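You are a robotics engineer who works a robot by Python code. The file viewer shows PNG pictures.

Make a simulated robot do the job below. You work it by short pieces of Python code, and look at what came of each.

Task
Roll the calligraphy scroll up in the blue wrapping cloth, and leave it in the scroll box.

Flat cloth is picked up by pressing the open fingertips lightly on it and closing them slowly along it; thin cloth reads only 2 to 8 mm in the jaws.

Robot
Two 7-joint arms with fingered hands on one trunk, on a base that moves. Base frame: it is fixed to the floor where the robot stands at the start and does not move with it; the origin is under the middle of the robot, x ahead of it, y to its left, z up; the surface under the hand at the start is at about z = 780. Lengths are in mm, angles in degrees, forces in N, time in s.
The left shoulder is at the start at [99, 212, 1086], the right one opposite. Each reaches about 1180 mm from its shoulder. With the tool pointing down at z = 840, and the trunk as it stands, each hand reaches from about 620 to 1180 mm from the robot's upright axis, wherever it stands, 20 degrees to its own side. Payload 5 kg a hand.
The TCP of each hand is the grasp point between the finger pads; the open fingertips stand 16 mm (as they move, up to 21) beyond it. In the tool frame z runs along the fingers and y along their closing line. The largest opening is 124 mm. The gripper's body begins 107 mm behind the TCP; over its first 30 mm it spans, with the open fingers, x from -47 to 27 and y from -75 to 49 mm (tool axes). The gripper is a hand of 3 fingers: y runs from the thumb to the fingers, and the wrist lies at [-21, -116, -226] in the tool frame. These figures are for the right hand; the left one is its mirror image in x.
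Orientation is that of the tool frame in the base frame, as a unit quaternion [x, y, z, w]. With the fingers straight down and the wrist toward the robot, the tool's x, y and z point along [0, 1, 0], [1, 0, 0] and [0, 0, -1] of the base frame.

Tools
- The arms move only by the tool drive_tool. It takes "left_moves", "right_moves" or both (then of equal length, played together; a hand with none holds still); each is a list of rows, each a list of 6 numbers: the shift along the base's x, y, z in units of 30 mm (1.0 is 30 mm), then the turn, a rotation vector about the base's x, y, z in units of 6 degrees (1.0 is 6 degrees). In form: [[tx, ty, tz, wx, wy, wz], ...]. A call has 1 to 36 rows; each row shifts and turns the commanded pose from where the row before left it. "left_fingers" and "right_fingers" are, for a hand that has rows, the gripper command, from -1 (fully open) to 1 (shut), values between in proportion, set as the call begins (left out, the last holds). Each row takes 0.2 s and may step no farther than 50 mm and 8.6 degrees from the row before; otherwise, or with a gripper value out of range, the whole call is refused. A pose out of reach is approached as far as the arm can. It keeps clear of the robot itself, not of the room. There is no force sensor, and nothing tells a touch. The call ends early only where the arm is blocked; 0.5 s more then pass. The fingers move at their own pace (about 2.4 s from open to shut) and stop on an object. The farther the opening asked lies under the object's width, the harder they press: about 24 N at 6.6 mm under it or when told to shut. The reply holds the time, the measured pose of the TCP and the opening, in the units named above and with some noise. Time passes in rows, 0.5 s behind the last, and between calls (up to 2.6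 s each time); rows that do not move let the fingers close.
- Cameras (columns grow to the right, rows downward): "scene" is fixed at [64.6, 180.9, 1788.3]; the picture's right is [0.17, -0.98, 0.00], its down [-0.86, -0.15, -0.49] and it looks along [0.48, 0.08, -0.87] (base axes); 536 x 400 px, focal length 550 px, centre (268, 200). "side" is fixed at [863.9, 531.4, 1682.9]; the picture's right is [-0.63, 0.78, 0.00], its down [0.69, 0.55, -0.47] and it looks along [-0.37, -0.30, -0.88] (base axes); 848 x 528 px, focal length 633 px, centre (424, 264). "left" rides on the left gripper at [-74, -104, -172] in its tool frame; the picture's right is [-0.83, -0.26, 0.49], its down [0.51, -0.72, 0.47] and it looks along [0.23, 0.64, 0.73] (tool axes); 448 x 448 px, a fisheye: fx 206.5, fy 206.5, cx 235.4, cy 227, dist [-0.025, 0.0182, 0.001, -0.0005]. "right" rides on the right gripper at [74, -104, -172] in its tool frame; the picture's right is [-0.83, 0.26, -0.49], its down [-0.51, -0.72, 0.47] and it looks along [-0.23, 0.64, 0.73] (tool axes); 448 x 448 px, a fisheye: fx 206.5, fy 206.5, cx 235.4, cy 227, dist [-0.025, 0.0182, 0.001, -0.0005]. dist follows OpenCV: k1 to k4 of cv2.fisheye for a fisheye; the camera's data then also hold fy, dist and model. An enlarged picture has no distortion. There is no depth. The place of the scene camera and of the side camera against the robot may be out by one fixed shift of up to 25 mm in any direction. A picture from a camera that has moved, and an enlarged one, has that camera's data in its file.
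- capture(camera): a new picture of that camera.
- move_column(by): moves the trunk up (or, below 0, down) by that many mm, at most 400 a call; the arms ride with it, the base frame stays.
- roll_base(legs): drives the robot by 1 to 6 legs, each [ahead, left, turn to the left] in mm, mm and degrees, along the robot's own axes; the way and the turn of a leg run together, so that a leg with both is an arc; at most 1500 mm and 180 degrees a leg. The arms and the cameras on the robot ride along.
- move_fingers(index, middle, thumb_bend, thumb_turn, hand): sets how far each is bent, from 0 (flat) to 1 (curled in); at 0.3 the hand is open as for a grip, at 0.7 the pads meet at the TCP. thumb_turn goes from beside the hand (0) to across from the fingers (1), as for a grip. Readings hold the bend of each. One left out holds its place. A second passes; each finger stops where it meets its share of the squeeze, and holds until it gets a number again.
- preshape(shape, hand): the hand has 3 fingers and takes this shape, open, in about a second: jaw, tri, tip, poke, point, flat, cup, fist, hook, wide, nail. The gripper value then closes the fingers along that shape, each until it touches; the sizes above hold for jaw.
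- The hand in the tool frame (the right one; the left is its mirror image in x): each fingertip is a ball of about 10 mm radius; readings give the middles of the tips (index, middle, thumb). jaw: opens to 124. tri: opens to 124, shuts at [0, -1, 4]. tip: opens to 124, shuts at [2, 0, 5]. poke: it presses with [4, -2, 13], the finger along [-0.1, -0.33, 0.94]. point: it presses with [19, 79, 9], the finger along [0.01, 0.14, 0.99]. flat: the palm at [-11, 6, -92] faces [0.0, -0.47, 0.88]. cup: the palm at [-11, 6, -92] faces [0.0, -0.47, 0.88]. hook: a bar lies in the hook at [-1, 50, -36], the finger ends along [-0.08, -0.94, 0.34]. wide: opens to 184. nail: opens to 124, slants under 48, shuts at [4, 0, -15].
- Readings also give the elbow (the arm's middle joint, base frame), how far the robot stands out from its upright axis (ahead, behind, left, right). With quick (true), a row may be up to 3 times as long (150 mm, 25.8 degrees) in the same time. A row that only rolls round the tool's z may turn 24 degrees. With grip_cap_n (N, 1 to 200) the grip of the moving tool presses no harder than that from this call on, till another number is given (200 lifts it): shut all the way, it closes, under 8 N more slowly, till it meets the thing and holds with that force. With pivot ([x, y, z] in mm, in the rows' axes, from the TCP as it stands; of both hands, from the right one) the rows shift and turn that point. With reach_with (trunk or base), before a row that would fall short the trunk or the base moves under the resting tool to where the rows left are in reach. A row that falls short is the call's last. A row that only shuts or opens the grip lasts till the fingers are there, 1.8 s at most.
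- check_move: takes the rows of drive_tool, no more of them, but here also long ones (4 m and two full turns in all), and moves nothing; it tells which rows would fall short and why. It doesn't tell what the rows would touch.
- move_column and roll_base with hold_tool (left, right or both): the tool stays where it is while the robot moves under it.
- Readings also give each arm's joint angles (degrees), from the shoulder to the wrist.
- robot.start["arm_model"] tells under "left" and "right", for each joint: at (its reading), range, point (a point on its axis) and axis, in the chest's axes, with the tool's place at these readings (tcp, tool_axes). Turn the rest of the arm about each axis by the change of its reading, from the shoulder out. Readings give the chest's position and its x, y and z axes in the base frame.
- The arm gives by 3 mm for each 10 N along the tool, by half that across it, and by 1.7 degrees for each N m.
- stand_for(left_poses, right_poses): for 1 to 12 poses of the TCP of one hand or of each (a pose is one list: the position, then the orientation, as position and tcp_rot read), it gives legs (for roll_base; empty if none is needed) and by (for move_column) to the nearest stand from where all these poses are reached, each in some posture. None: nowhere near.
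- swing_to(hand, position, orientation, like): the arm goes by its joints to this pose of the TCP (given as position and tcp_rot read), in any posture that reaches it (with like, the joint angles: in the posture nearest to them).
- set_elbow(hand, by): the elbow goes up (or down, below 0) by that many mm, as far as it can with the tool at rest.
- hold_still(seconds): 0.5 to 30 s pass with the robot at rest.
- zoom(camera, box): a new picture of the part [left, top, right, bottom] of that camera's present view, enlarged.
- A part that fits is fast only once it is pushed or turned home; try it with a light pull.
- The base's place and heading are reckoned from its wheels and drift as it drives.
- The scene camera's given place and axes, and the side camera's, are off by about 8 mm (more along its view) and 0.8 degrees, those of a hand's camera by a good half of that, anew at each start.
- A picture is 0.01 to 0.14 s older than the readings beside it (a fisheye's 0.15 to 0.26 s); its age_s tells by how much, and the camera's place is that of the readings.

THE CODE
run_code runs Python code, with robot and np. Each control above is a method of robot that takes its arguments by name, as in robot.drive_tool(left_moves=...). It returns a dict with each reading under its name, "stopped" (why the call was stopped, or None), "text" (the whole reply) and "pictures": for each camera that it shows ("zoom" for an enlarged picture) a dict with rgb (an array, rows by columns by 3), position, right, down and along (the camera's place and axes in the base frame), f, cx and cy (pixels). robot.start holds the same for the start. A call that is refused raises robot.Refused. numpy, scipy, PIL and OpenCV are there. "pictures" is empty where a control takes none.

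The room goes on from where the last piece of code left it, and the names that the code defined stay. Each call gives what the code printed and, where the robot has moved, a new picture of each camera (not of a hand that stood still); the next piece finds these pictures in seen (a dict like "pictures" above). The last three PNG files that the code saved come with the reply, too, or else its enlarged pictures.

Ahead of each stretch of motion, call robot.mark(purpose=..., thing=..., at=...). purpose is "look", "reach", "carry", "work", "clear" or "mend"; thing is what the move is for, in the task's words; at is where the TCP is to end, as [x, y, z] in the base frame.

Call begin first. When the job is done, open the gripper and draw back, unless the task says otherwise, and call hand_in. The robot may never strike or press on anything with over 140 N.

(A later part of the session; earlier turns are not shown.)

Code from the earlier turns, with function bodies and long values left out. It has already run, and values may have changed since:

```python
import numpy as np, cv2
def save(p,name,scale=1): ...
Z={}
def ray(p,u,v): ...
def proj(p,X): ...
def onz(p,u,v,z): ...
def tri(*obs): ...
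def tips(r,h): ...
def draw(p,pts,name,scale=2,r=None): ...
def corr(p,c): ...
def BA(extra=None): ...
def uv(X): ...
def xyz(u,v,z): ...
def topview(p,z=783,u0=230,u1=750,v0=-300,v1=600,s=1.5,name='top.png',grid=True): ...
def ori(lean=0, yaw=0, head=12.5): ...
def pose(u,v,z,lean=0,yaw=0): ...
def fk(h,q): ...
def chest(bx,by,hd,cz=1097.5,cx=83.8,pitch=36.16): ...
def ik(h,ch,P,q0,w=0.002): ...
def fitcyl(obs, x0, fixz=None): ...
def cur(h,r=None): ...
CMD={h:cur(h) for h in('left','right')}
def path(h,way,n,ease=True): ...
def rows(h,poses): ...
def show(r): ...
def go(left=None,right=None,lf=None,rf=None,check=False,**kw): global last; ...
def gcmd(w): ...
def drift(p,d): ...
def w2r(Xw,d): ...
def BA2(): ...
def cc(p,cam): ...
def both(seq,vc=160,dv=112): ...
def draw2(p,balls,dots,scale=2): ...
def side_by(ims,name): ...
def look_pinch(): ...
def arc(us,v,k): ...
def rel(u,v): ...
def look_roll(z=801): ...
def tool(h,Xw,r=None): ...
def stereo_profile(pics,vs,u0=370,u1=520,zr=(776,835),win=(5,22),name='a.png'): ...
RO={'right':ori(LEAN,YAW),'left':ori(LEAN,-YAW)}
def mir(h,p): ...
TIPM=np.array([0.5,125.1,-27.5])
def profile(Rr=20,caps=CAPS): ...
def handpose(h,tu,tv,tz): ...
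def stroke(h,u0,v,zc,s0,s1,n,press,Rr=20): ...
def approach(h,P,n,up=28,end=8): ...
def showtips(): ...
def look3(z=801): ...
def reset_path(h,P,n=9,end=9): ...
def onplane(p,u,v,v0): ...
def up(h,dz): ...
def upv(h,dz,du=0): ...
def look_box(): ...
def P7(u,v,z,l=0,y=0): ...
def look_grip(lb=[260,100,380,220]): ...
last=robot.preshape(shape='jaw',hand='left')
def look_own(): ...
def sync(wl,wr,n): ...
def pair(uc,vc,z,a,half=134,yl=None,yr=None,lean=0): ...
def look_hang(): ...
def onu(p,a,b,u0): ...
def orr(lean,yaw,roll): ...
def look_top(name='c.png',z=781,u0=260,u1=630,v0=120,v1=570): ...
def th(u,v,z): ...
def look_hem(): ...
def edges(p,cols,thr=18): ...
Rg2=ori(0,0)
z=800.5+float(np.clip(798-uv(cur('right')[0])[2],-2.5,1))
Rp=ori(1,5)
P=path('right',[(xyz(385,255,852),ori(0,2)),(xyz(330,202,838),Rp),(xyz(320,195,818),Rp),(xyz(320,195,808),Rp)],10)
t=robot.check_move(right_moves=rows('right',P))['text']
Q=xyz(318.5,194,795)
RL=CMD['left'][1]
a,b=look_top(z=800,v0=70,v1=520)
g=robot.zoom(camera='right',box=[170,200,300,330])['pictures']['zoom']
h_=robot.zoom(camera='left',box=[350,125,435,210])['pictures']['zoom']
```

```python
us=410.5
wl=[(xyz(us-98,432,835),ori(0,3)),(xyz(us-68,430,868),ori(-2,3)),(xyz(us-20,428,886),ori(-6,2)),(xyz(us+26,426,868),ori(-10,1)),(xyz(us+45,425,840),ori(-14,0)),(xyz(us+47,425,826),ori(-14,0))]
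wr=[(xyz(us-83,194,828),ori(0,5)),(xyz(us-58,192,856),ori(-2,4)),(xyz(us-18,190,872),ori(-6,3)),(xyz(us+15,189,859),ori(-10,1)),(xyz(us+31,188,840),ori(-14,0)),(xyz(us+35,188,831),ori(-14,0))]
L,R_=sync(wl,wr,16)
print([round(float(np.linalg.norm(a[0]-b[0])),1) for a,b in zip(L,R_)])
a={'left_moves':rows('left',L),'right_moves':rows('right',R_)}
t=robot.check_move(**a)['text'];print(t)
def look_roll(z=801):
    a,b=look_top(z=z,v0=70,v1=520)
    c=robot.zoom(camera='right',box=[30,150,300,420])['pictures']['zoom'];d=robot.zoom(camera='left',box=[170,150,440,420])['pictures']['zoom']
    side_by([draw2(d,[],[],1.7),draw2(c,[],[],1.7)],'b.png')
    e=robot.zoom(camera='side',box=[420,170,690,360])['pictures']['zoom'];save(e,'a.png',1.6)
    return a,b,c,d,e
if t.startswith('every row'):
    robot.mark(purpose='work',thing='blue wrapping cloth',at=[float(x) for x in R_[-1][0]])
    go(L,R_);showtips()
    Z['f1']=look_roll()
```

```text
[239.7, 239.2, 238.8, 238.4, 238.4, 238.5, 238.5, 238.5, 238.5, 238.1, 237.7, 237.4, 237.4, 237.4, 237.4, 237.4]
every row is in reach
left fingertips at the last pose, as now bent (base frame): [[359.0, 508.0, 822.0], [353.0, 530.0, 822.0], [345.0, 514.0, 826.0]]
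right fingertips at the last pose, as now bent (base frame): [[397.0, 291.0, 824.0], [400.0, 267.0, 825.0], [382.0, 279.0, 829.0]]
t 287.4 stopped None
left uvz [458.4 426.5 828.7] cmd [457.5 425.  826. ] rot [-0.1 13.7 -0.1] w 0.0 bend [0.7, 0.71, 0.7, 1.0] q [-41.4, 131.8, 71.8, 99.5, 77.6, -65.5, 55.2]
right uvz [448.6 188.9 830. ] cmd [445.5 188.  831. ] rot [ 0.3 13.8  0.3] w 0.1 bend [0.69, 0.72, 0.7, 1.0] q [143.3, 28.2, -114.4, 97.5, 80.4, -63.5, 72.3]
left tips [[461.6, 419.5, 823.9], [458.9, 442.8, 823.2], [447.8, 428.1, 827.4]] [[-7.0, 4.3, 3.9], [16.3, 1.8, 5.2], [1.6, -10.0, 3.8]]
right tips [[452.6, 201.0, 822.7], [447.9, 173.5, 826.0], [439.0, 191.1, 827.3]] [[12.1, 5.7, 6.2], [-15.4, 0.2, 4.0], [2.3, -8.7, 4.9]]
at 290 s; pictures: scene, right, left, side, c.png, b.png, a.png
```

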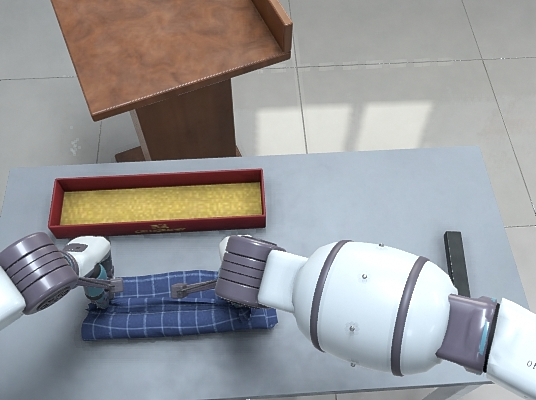

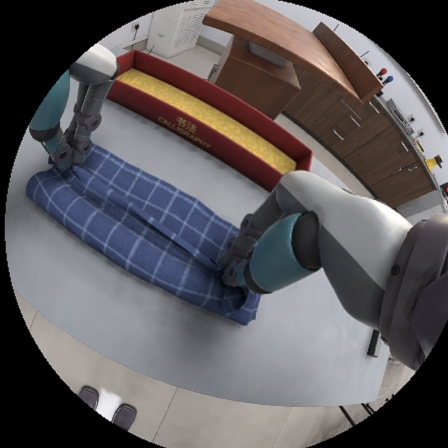

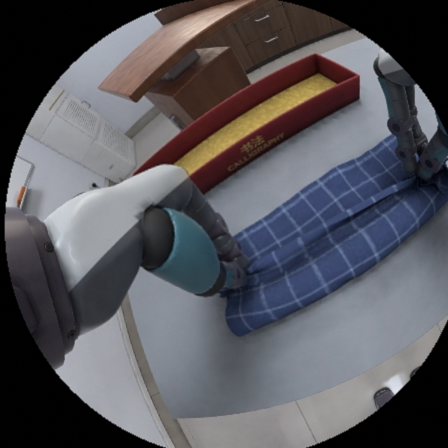

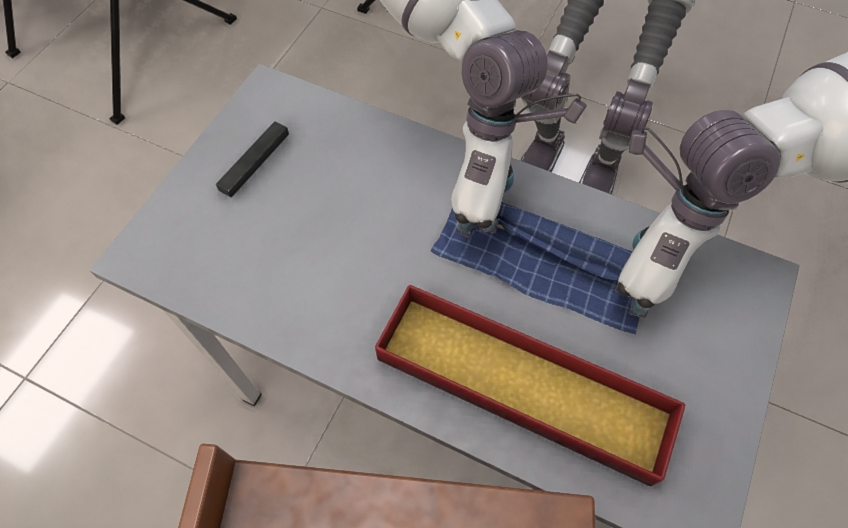

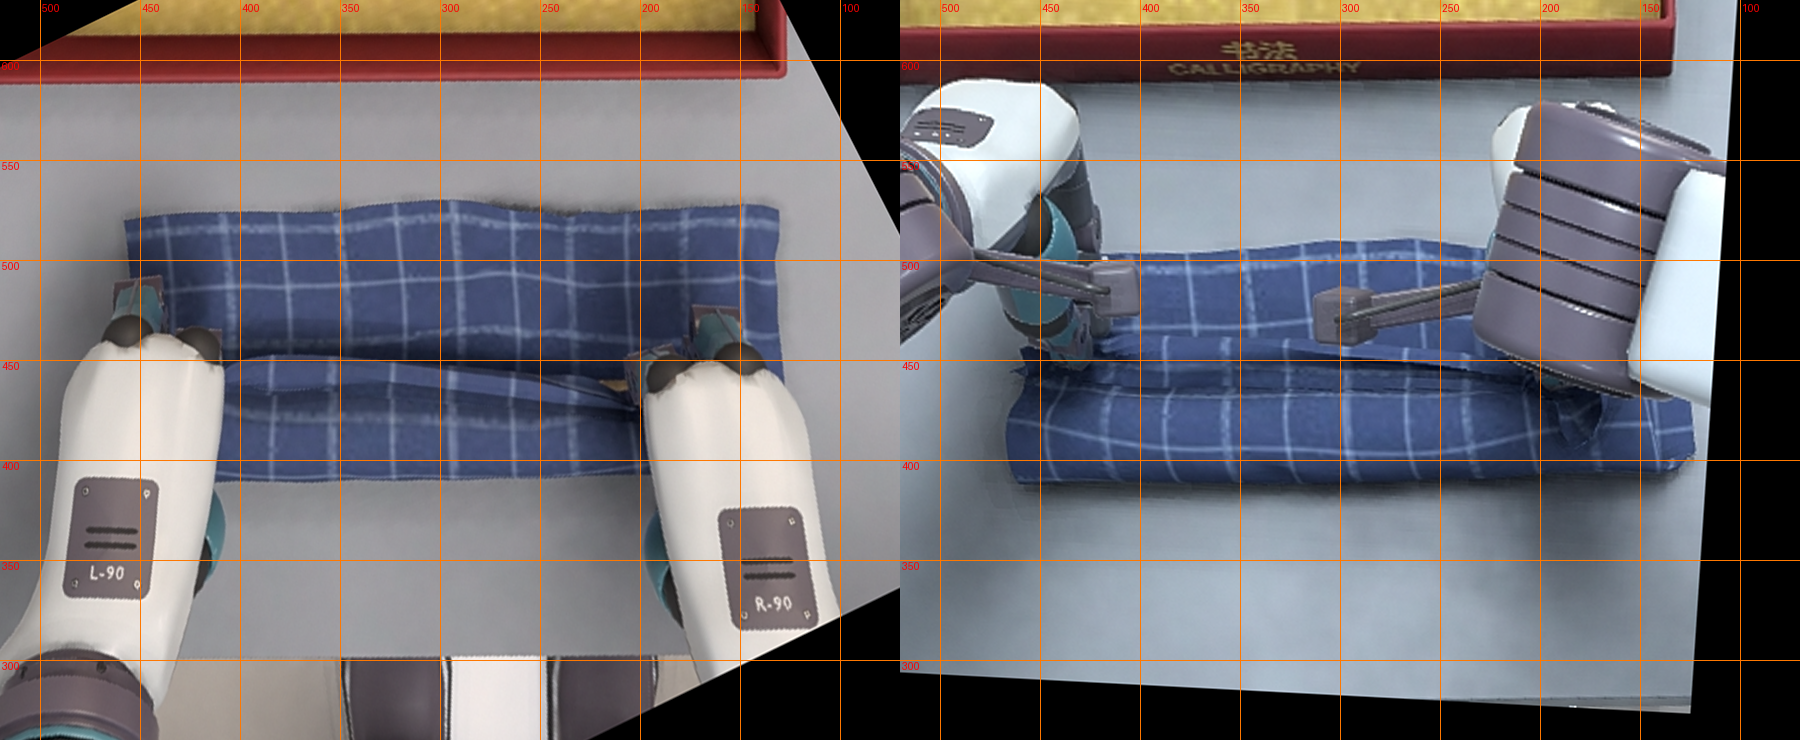

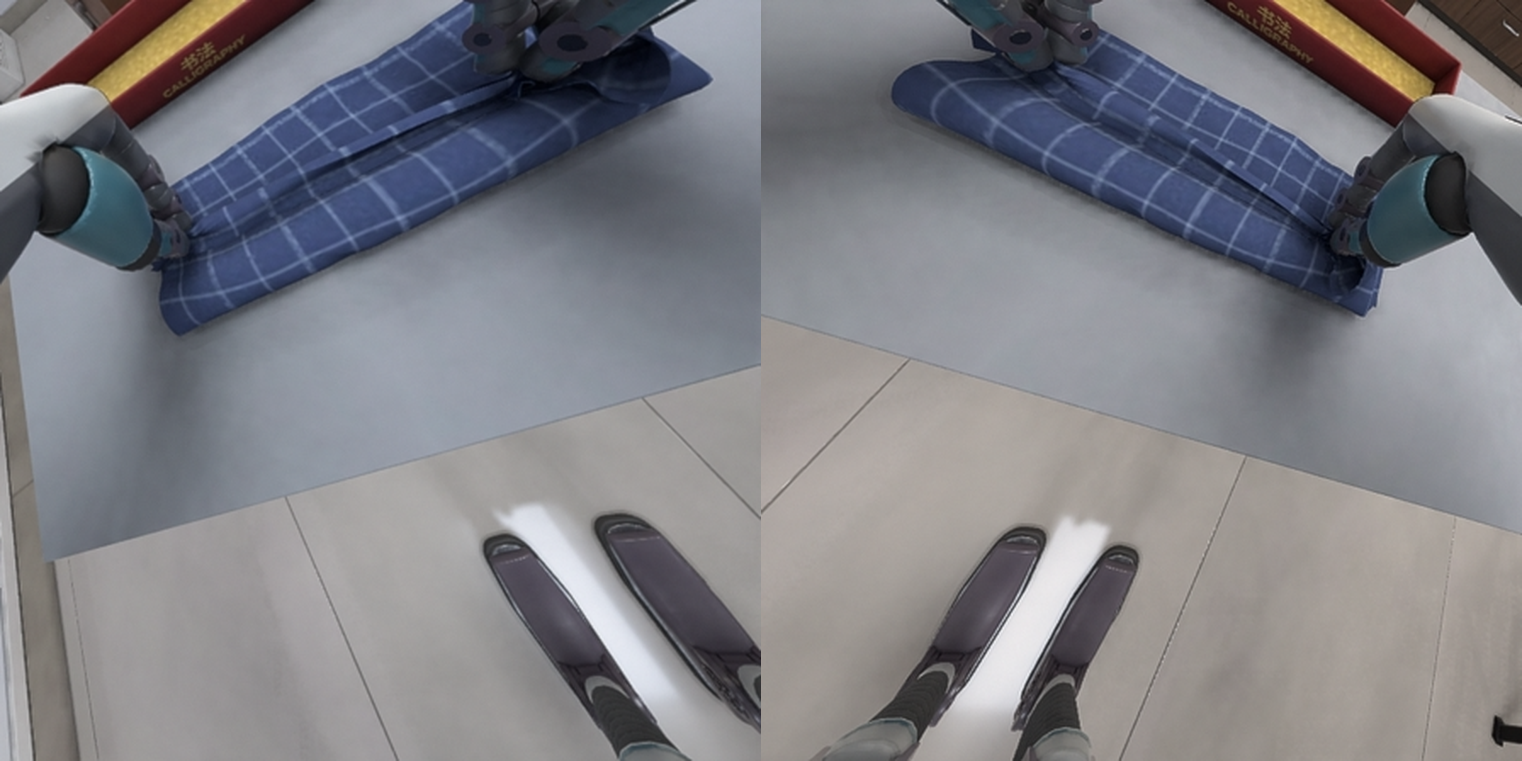

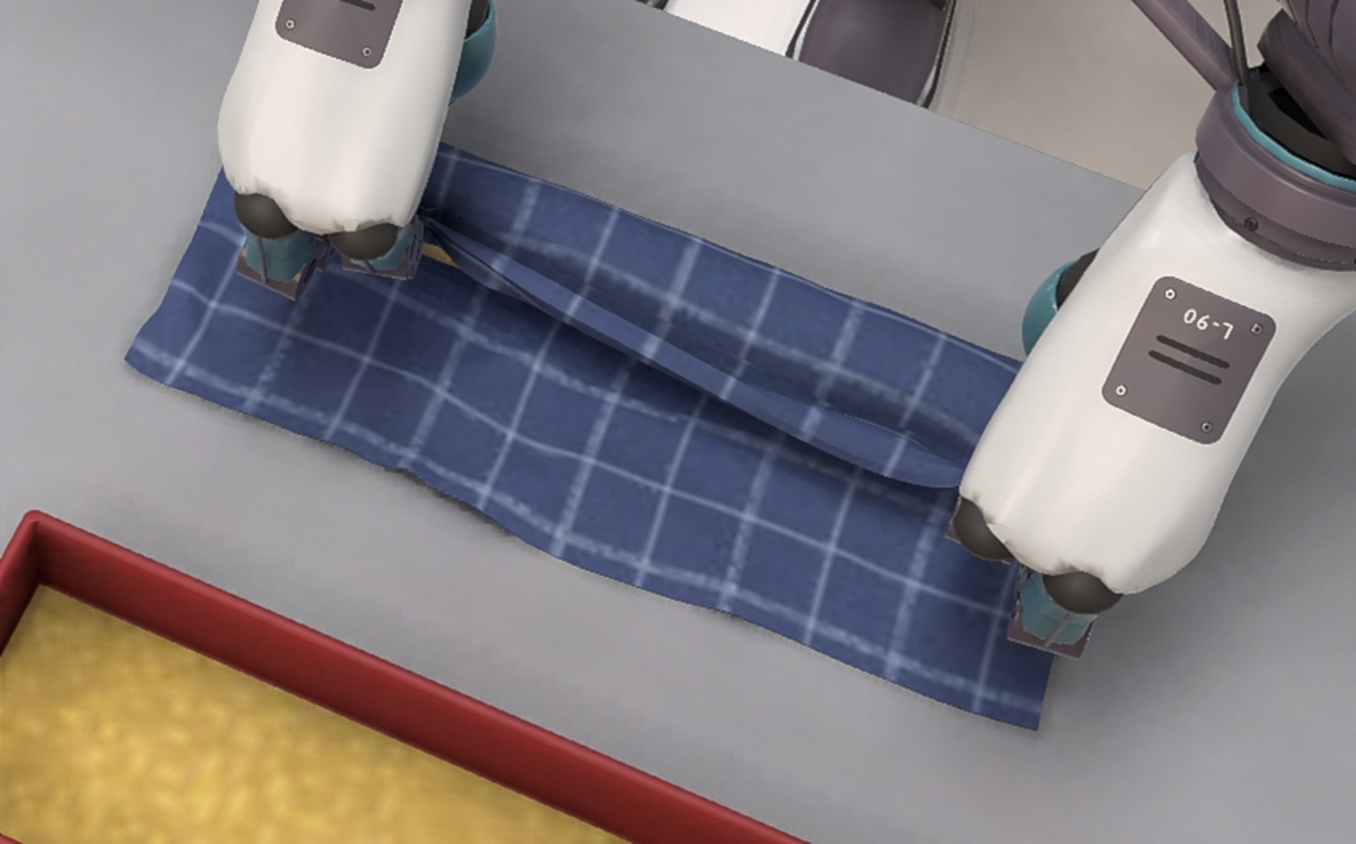

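```python
Rl=ori(-14,0)
pl=uv(CMD['left'][0]);pr=uv(CMD['right'][0])
steps=[(6,0),(13,0),(18,2),(22,8),(25,20),(25,36),(22,50)]
L=[(xyz(pl[0]+du,pl[1],pl[2]+dz),ori(-14+dz*0.25,0)) for du,dz in steps]
R_=[(xyz(pr[0]+du+2,pr[1],pr[2]+dz*0.9),ori(-14+dz*0.25,0)) for du,dz in steps]
robot.mark(purpose='clear',thing='blue wrapping cloth',at=[float(x) for x in R_[-1][0]])
go(L,R_,lf=gcmd(45),rf=gcmd(45));showtips()
Z['f2']=look_roll()
for h in RO: print(h,(RO[h]*ori().inv()).as_euler('zyx',degrees=True))
```

```text
t 291.6 stopped None
left uvz [479.8 425.2 877.2] cmd [479.5 425.  876. ] rot [-0.2  1.6 -0.2] w 43.4 bend [0.55, 0.55, 0.57, 1.0] q [-39.1, 129.3, 72.9, 104.4, 66.8, -62.3, 61.6]
right uvz [469.3 189.2 876.4] cmd [469.5 188.  876. ] rot [0.2 1.4 0.3] w 43.9 bend [0.56, 0.56, 0.57, 1.0] q [147.0, 29.5, -115.1, 102.5, 68.2, -61.9, 81.1]
left tips [[511.6, 416.7, 872.0], [512.4, 440.4, 871.6], [445.0, 426.0, 874.2]] [[-8.4, 31.9, 4.4], [15.3, 32.7, 4.6], [0.7, -34.7, 4.0]]
right tips [[501.4, 197.0, 870.7], [501.4, 173.6, 869.9], [435.4, 188.5, 872.8]] [[7.6, 32.3, 5.0], [-15.8, 32.2, 5.7], [-0.6, -33.8, 4.4]]
right [ 24.  -18.   12.9]
left [-22.7 -21.7  -3.8]
at 292 s; pictures: scene, right, left, side, c.png, b.png, a.png
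```

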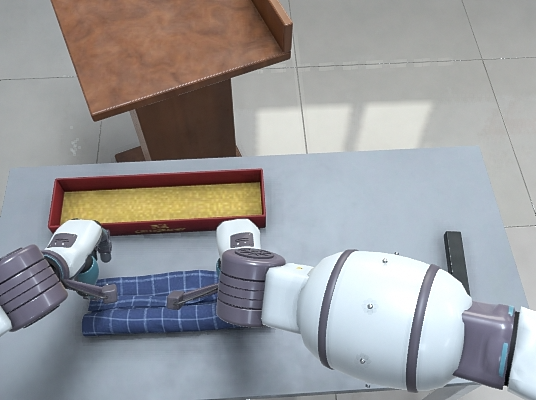

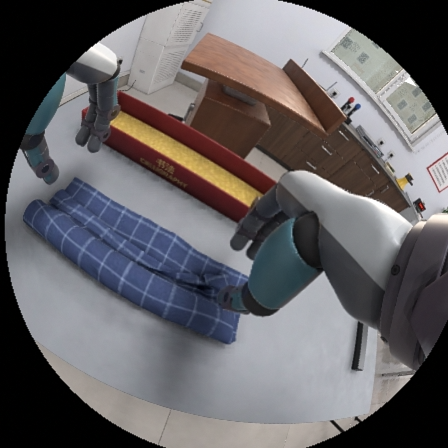

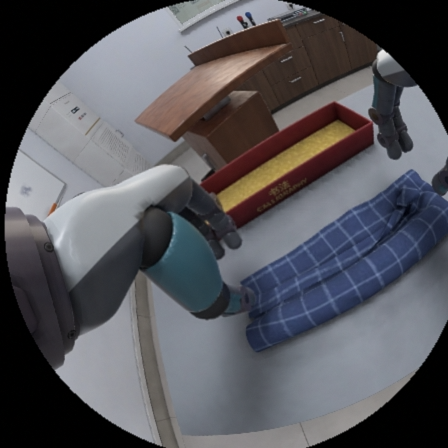

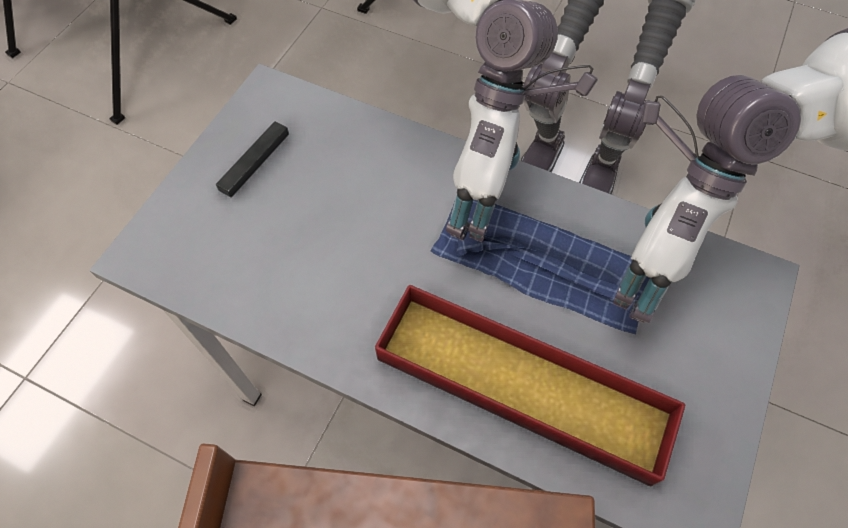

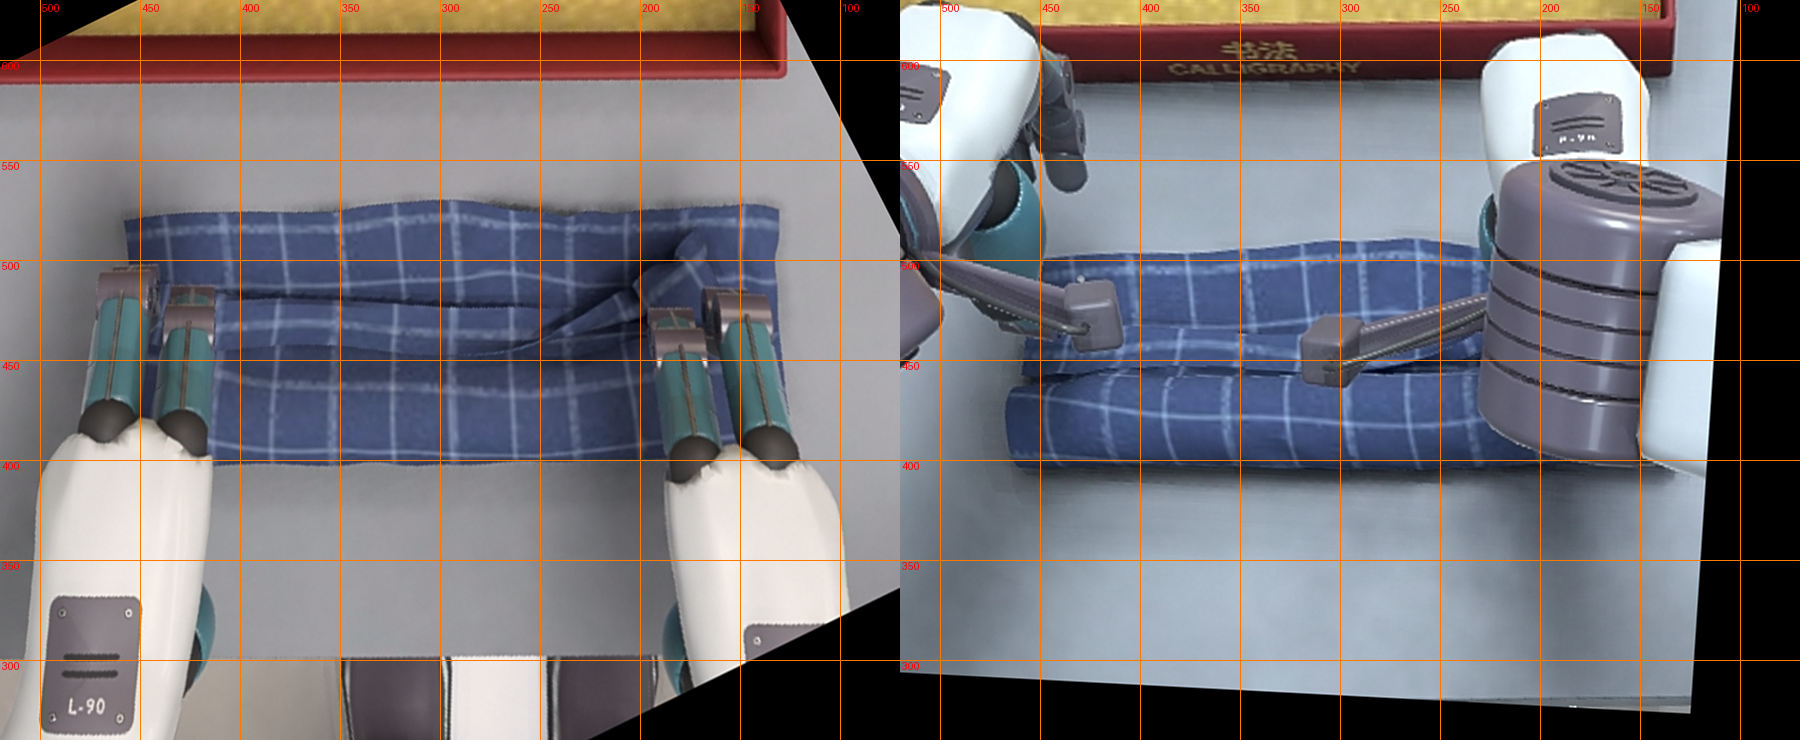

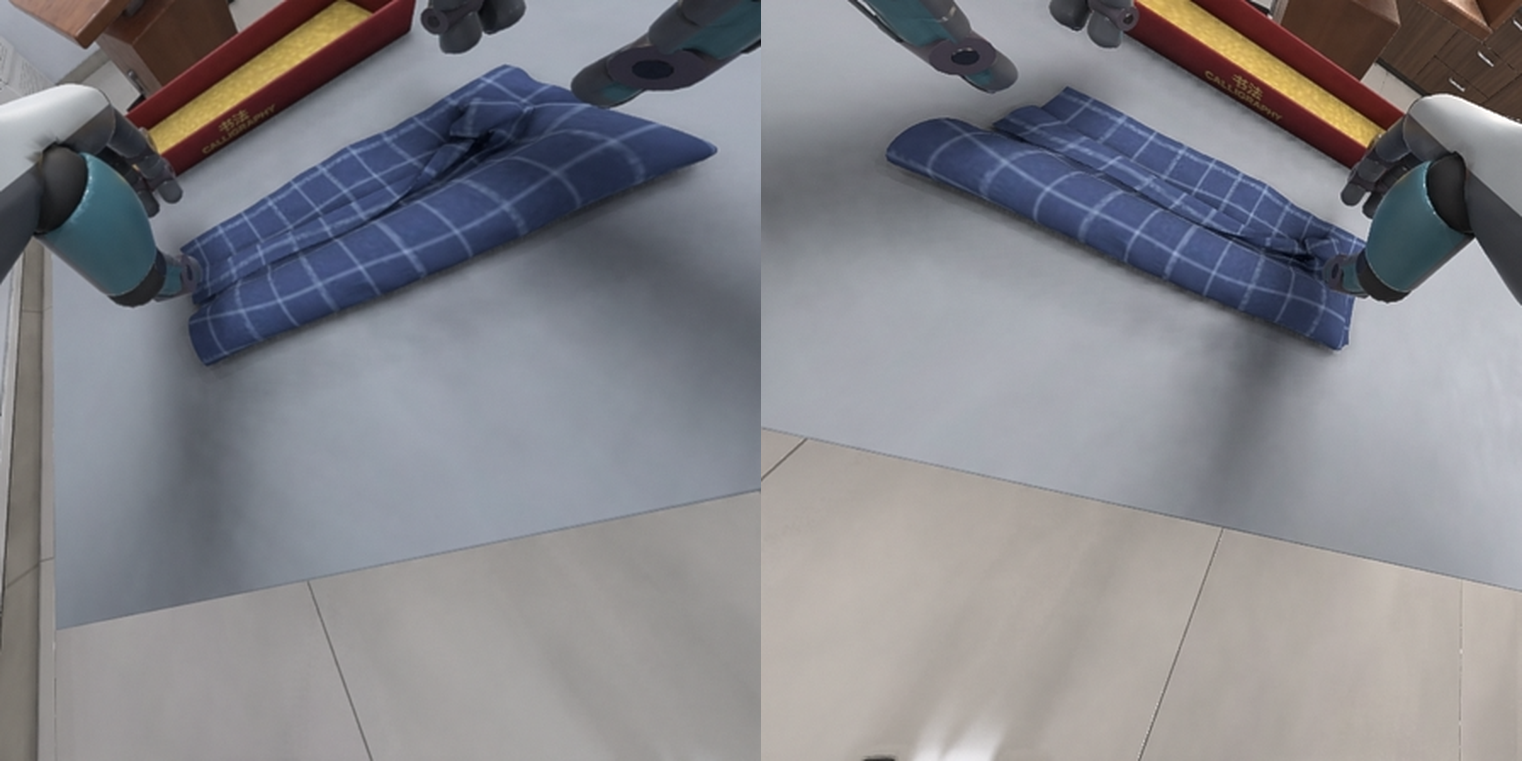

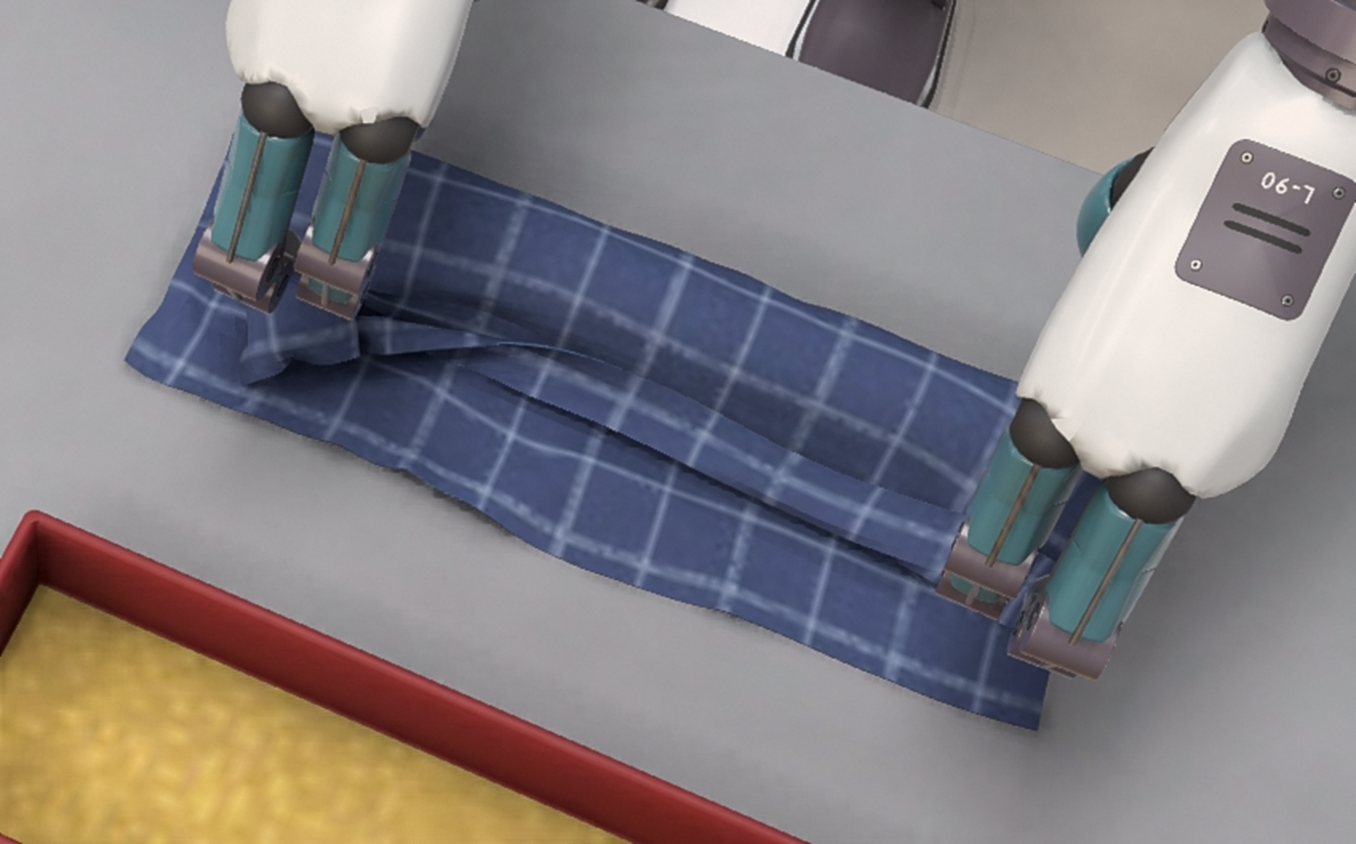

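```python
vc=296;VV={'left':vc+80,'right':vc-80}
ST={h:stroke(h,420,VV[h],799.5,15,-26,9,3.5,20) for h in VV}
for h in VV: print(h,uv(ST[h][0][0]),uv(ST[h][-1][0]))
robot.mark(purpose='reach',thing='calligraphy scroll in the cloth',at=[float(x) for x in ST['right'][0][0]])
robot.preshape(shape='flat',hand='left');last=robot.preshape(shape='flat',hand='right')
for h in VV: CMD[h]=cur(h)
AP={h:approach(h,ST[h][0],12,up=28,end=9) for h in VV}
t=robot.check_move(left_moves=rows('left',AP['left']+ST['left']),right_moves=rows('right',AP['right']+ST['right']))['text'];print(t)
showtips()
for h in VV:
    print(h,[uv(p+R.apply(mir(h,TIPM))).round(0).tolist() for p,R in AP[h][::2]])
```

```text
left [336.9 416.1 754.5] [256.  416.1 751.6]
right [336.9 175.9 754.5] [256.  175.9 751.6]
every row is in reach
left fingertips at the last pose, as now bent (base frame): [[255.0, 428.0, 823.0], [273.0, 456.0, 822.0], [194.0, 403.0, 830.0]]
right fingertips at the last pose, as now bent (base frame): [[283.0, 296.0, 817.0], [312.0, 278.0, 818.0], [215.0, 296.0, 829.0]]
left tips [[599.5, 409.6, 904.8], [610.9, 441.0, 898.5], [550.9, 375.5, 933.8]] [[-16.3, 118.5, -29.7], [15.1, 130.0, -23.9], [-50.7, 69.1, -57.1]]
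right tips [[583.4, 204.9, 897.1], [597.5, 174.1, 893.6], [537.7, 244.8, 932.1]] [[15.3, 113.5, -23.7], [-15.6, 127.6, -20.7], [55.5, 67.1, -57.5]]
left [[599.0, 419.0, 903.0], [572.0, 403.0, 904.0], [534.0, 388.0, 899.0], [493.0, 379.0, 886.0], [457.0, 376.0, 867.0], [436.0, 376.0, 847.0]]
right [[589.0, 194.0, 902.0], [565.0, 203.0, 903.0], [530.0, 212.0, 898.0], [491.0, 216.0, 885.0], [457.0, 216.0, 867.0], [436.0, 216.0, 847.0]]
at 293 s; pictures: scene, right, left, side
```

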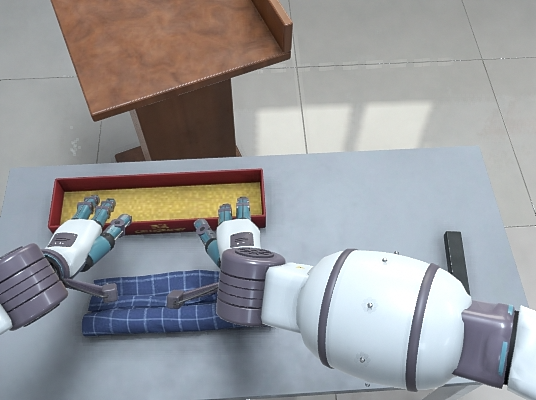

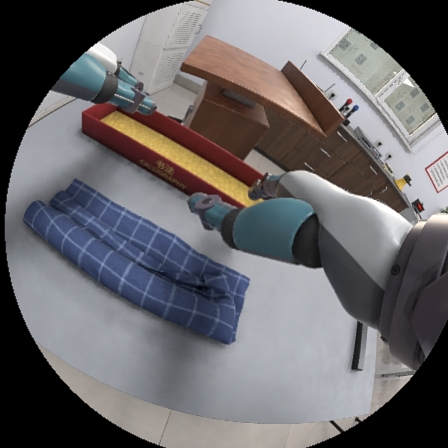

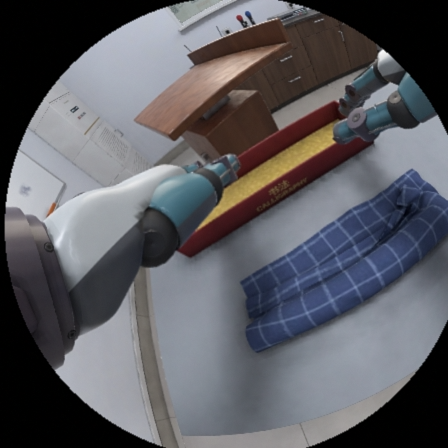

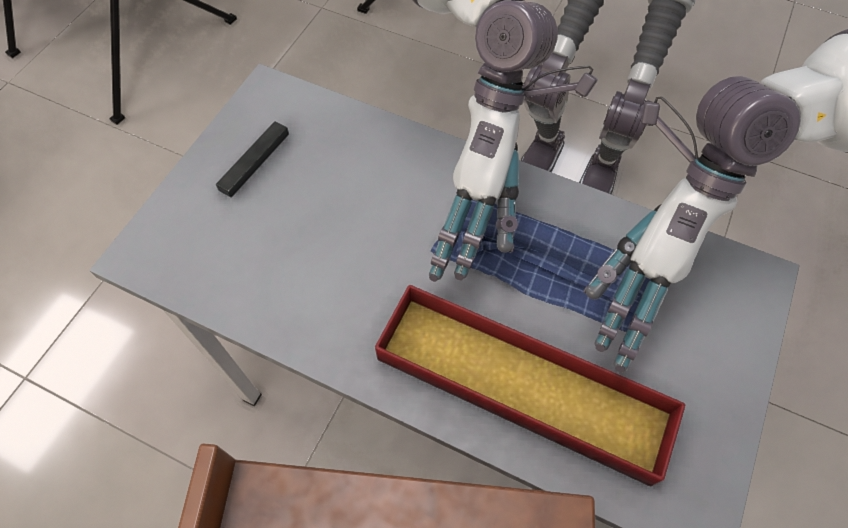

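```python
go(AP['left'],AP['right']);showtips();print('TIPM',TIPM)
for h in VV: print(h,'target',uv(ST[h][0][0]+ST[h][0][1].apply(mir(h,TIPM))),'now',uv(np.mean(tips(last,h)[:2],axis=0)))
Z['f3']=look_roll()
```

```text
t 296.3 stopped None
left uvz [336.9 415.1 762.9] cmd [336.9 416.1 763.5] rot [ -4.1 -21.9 -21.7] w 0.0 bend [0.0, 0.0, 0.7, 0.0] q [-49.5, 110.5, 61.5, 130.3, 10.4, -38.7, 82.5]
right uvz [336.8 177.6 761.9] cmd [336.9 175.9 763.5] rot [  4.3 -21.3  21.9] w 0.0 bend [0.0, 0.0, 0.71, 0.0] q [131.2, 45.3, -119.2, 130.0, 9.6, -57.5, 97.6]
left tips [[422.2, 363.0, 835.1], [445.8, 387.3, 834.1], [356.0, 352.0, 843.5]] [[-16.3, 118.5, -29.7], [15.1, 130.0, -23.9], [-51.2, 68.7, -59.2]]
right tips [[422.7, 229.2, 834.0], [447.5, 206.8, 832.4], [358.1, 241.0, 840.8]] [[15.5, 118.6, -30.4], [-14.6, 131.5, -23.7], [50.9, 69.6, -57.1]]
TIPM [  0.5 125.1 -27.5]
left target [434.7 376.  826.8] now [434.  375.1 834.6]
right target [434.7 216.  826.8] now [435.1 218.  833.2]
at 296 s; pictures: scene, right, left, side, c.png, b.png, a.png
```

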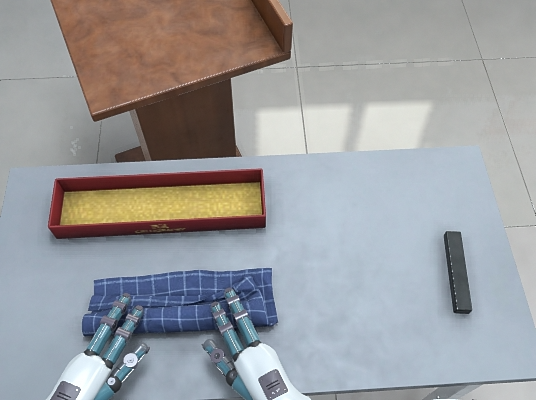

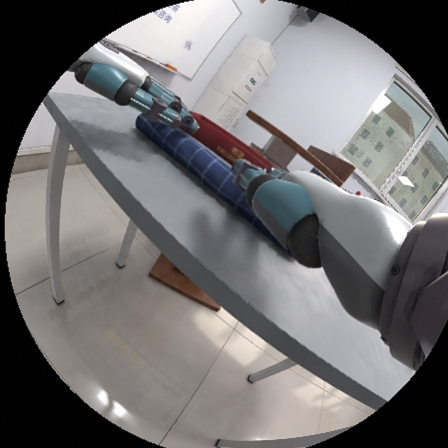

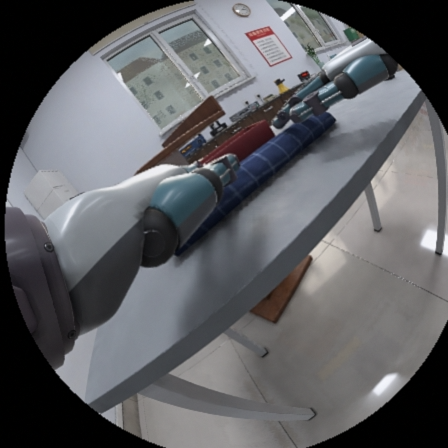

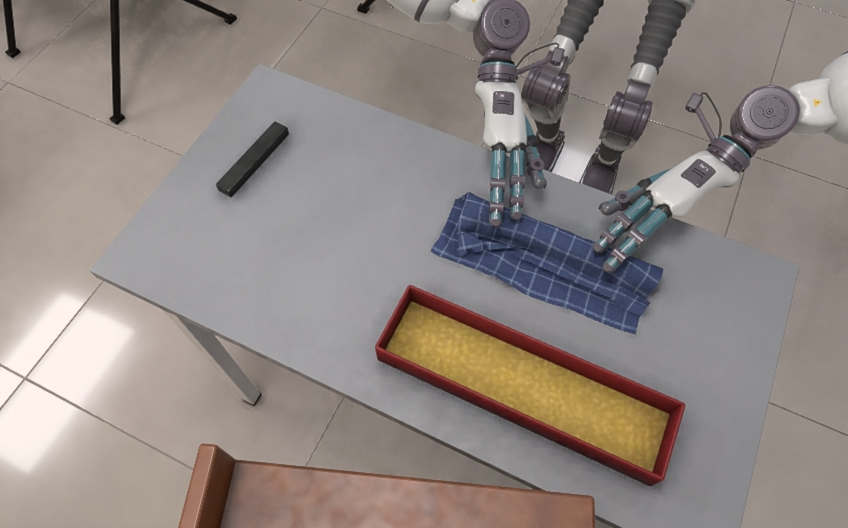

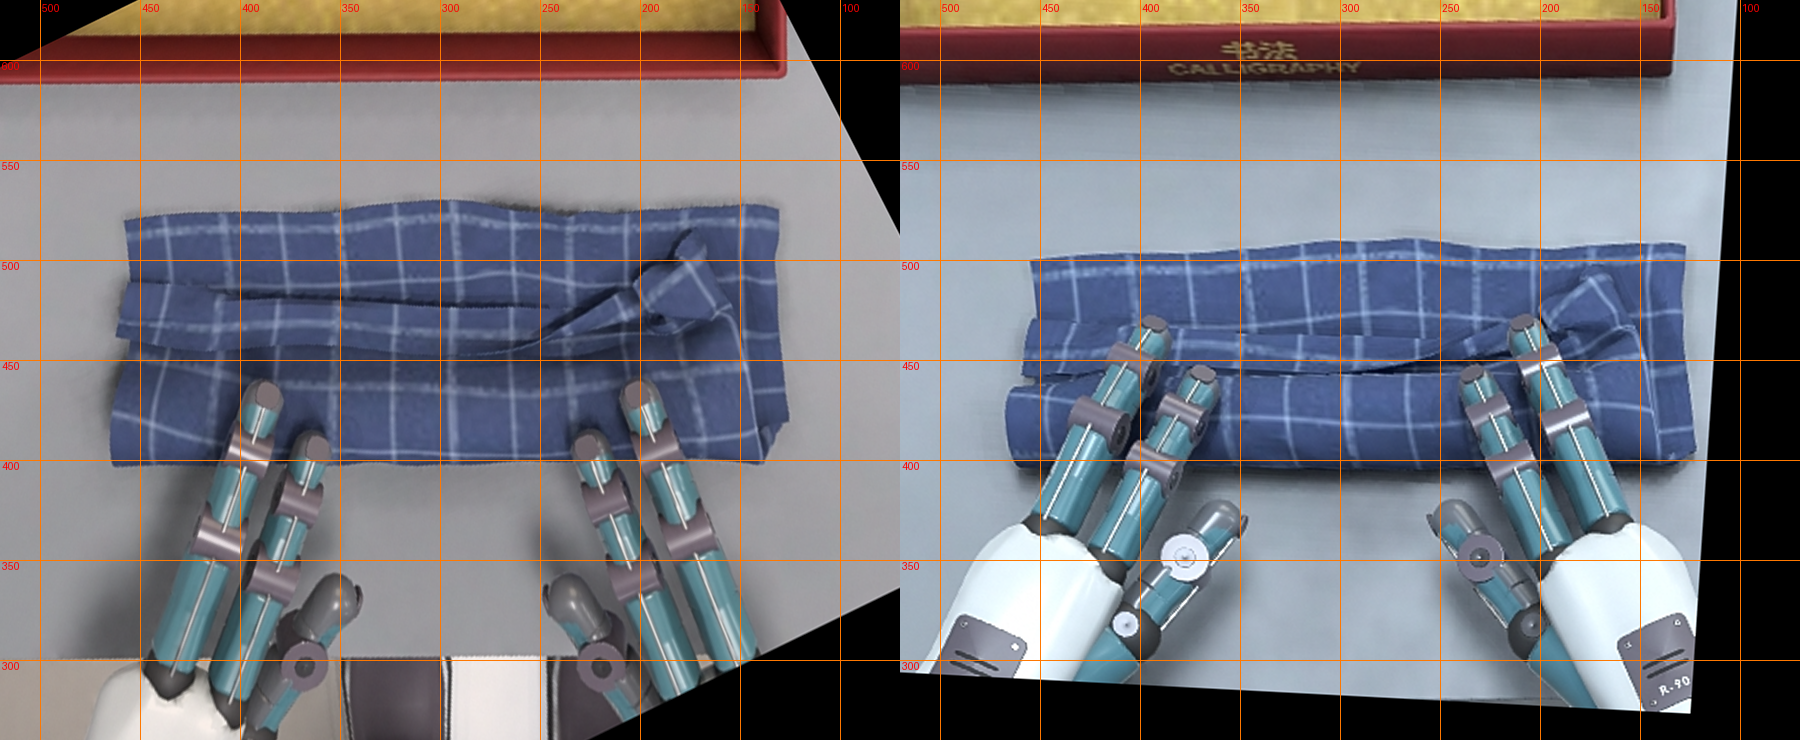

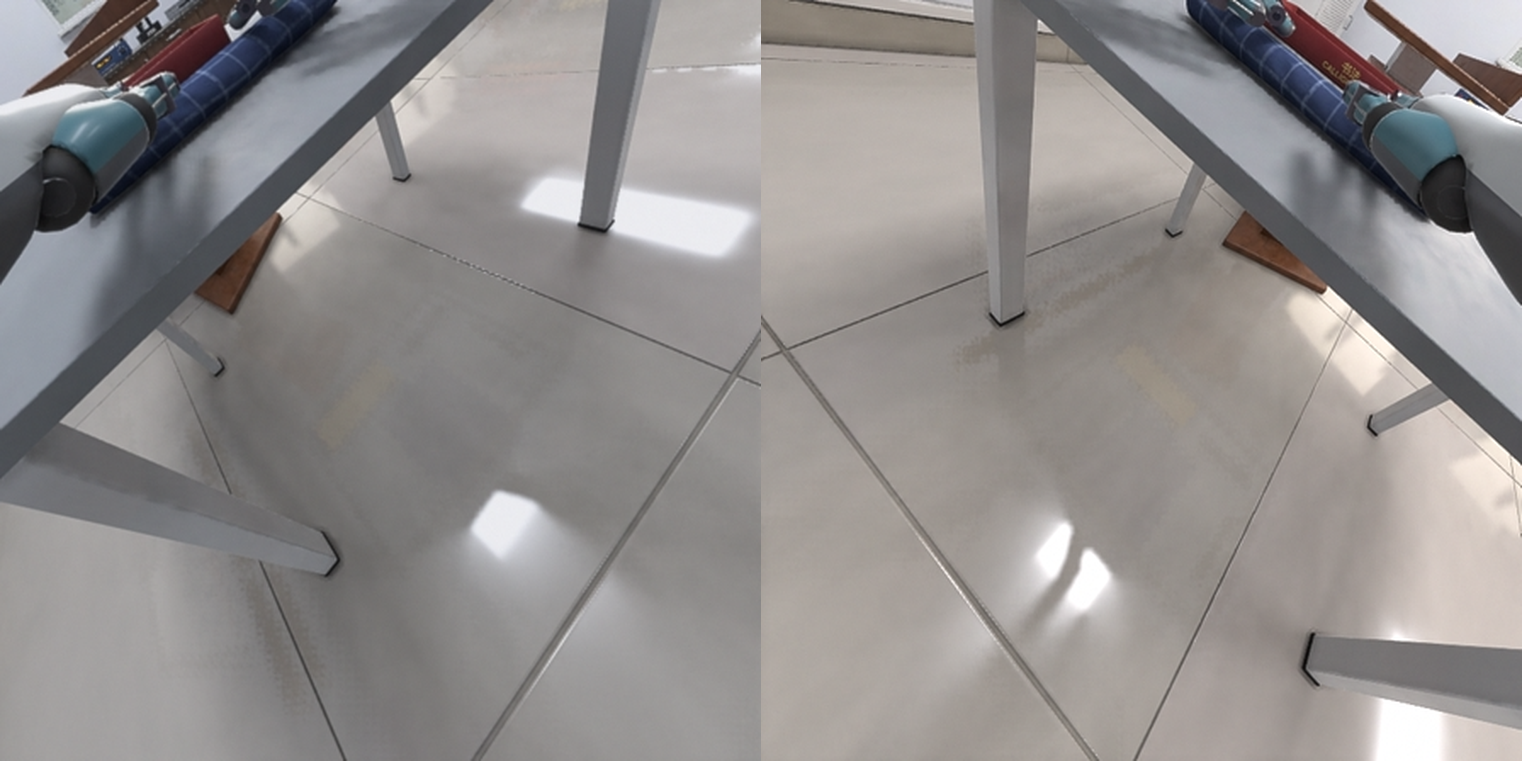

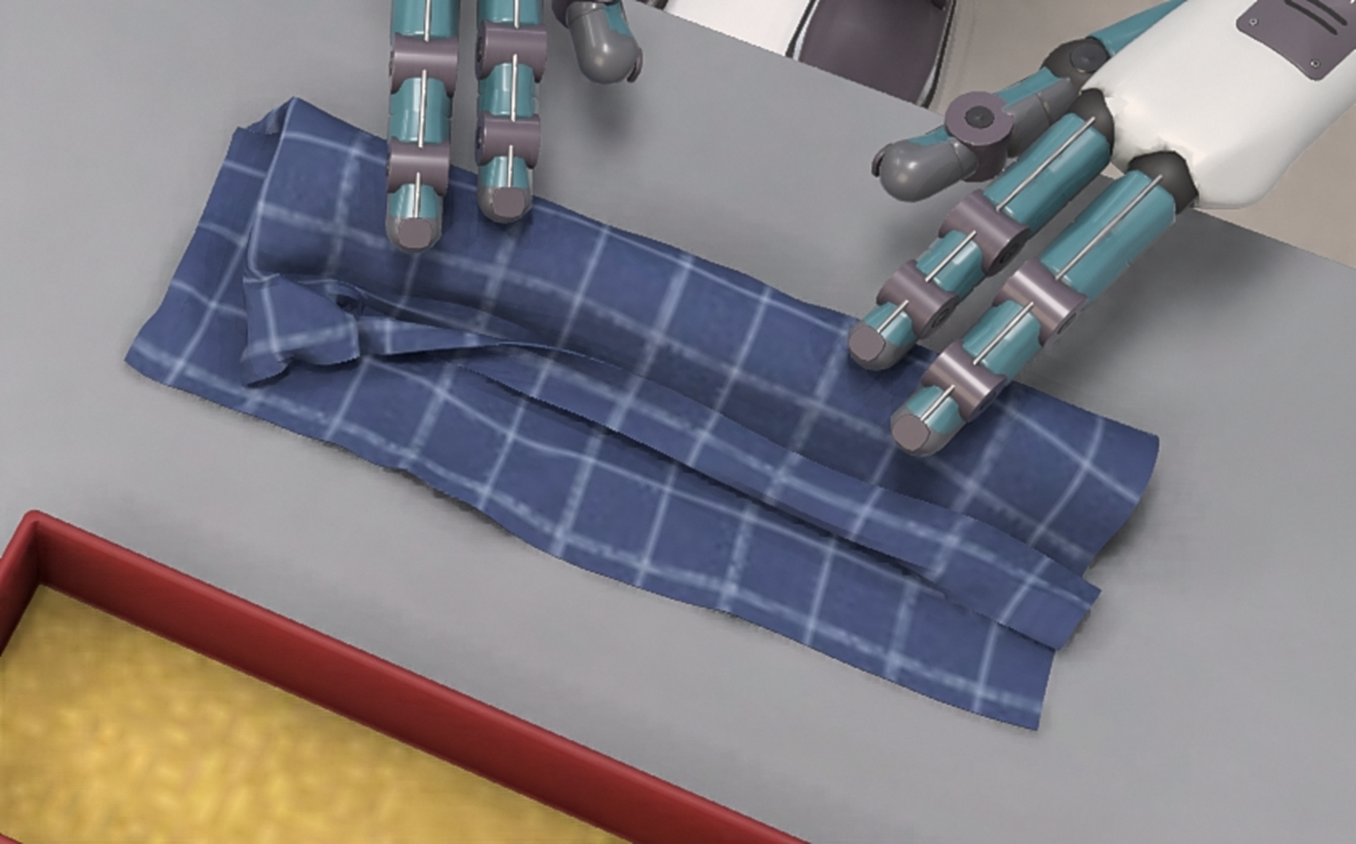

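```python
robot.mark(purpose='work',thing='calligraphy scroll in the cloth',at=[float(x) for x in ST['right'][-1][0]])
def lead(h,S): return [(S[0][0]+[0,0,3],S[0][1]),S[0],S[0]]+S[1:]
go(lead('left',ST['left']),lead('right',ST['right']));showtips()
def look_roll(z=801):
    a,b=look_top(z=z,v0=70,v1=520)
    c=robot.zoom(camera='right',box=[110,70,310,270])['pictures']['zoom'];d=robot.zoom(camera='left',box=[160,70,360,270])['pictures']['zoom']
    side_by([draw2(d,[],[],1.7),draw2(c,[],[],1.7)],'b.png')
    e=robot.zoom(camera='side',box=[420,170,690,360])['pictures']['zoom'];save(e,'a.png',1.6)
    return a,b,c,d,e
Z['f4']=look_roll()
```

```text
t 299.1 stopped None
left uvz [256.9 415.3 752.8] cmd [256.  416.1 751.6] rot [ -4.2 -22.  -21.7] w 118.9 bend [0.0, 0.0, 0.7, 0.0] q [-47.9, 105.3, 53.9, 139.7, 0.9, -43.2, 87.3]
right uvz [255.7 177.  751.3] cmd [256.  175.9 751.6] rot [  4.4 -21.4  21.9] w 119.0 bend [0.0, 0.01, 0.71, 0.0] q [127.5, 46.6, -120.7, 139.4, 3.6, -66.8, 99.8]
left tips [[341.3, 362.5, 827.2], [366.9, 387.6, 824.0], [275.9, 352.4, 833.6]] [[-17.3, 118.9, -31.8], [15.6, 131.0, -23.3], [-51.2, 68.7, -59.2]]
right tips [[341.4, 228.5, 823.5], [365.5, 205.7, 820.9], [276.8, 240.3, 830.3]] [[15.5, 118.6, -30.4], [-14.7, 130.3, -23.0], [50.9, 69.6, -57.1]]
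at 299 s; pictures: scene, right, left, side, c.png, b.png, a.png
```

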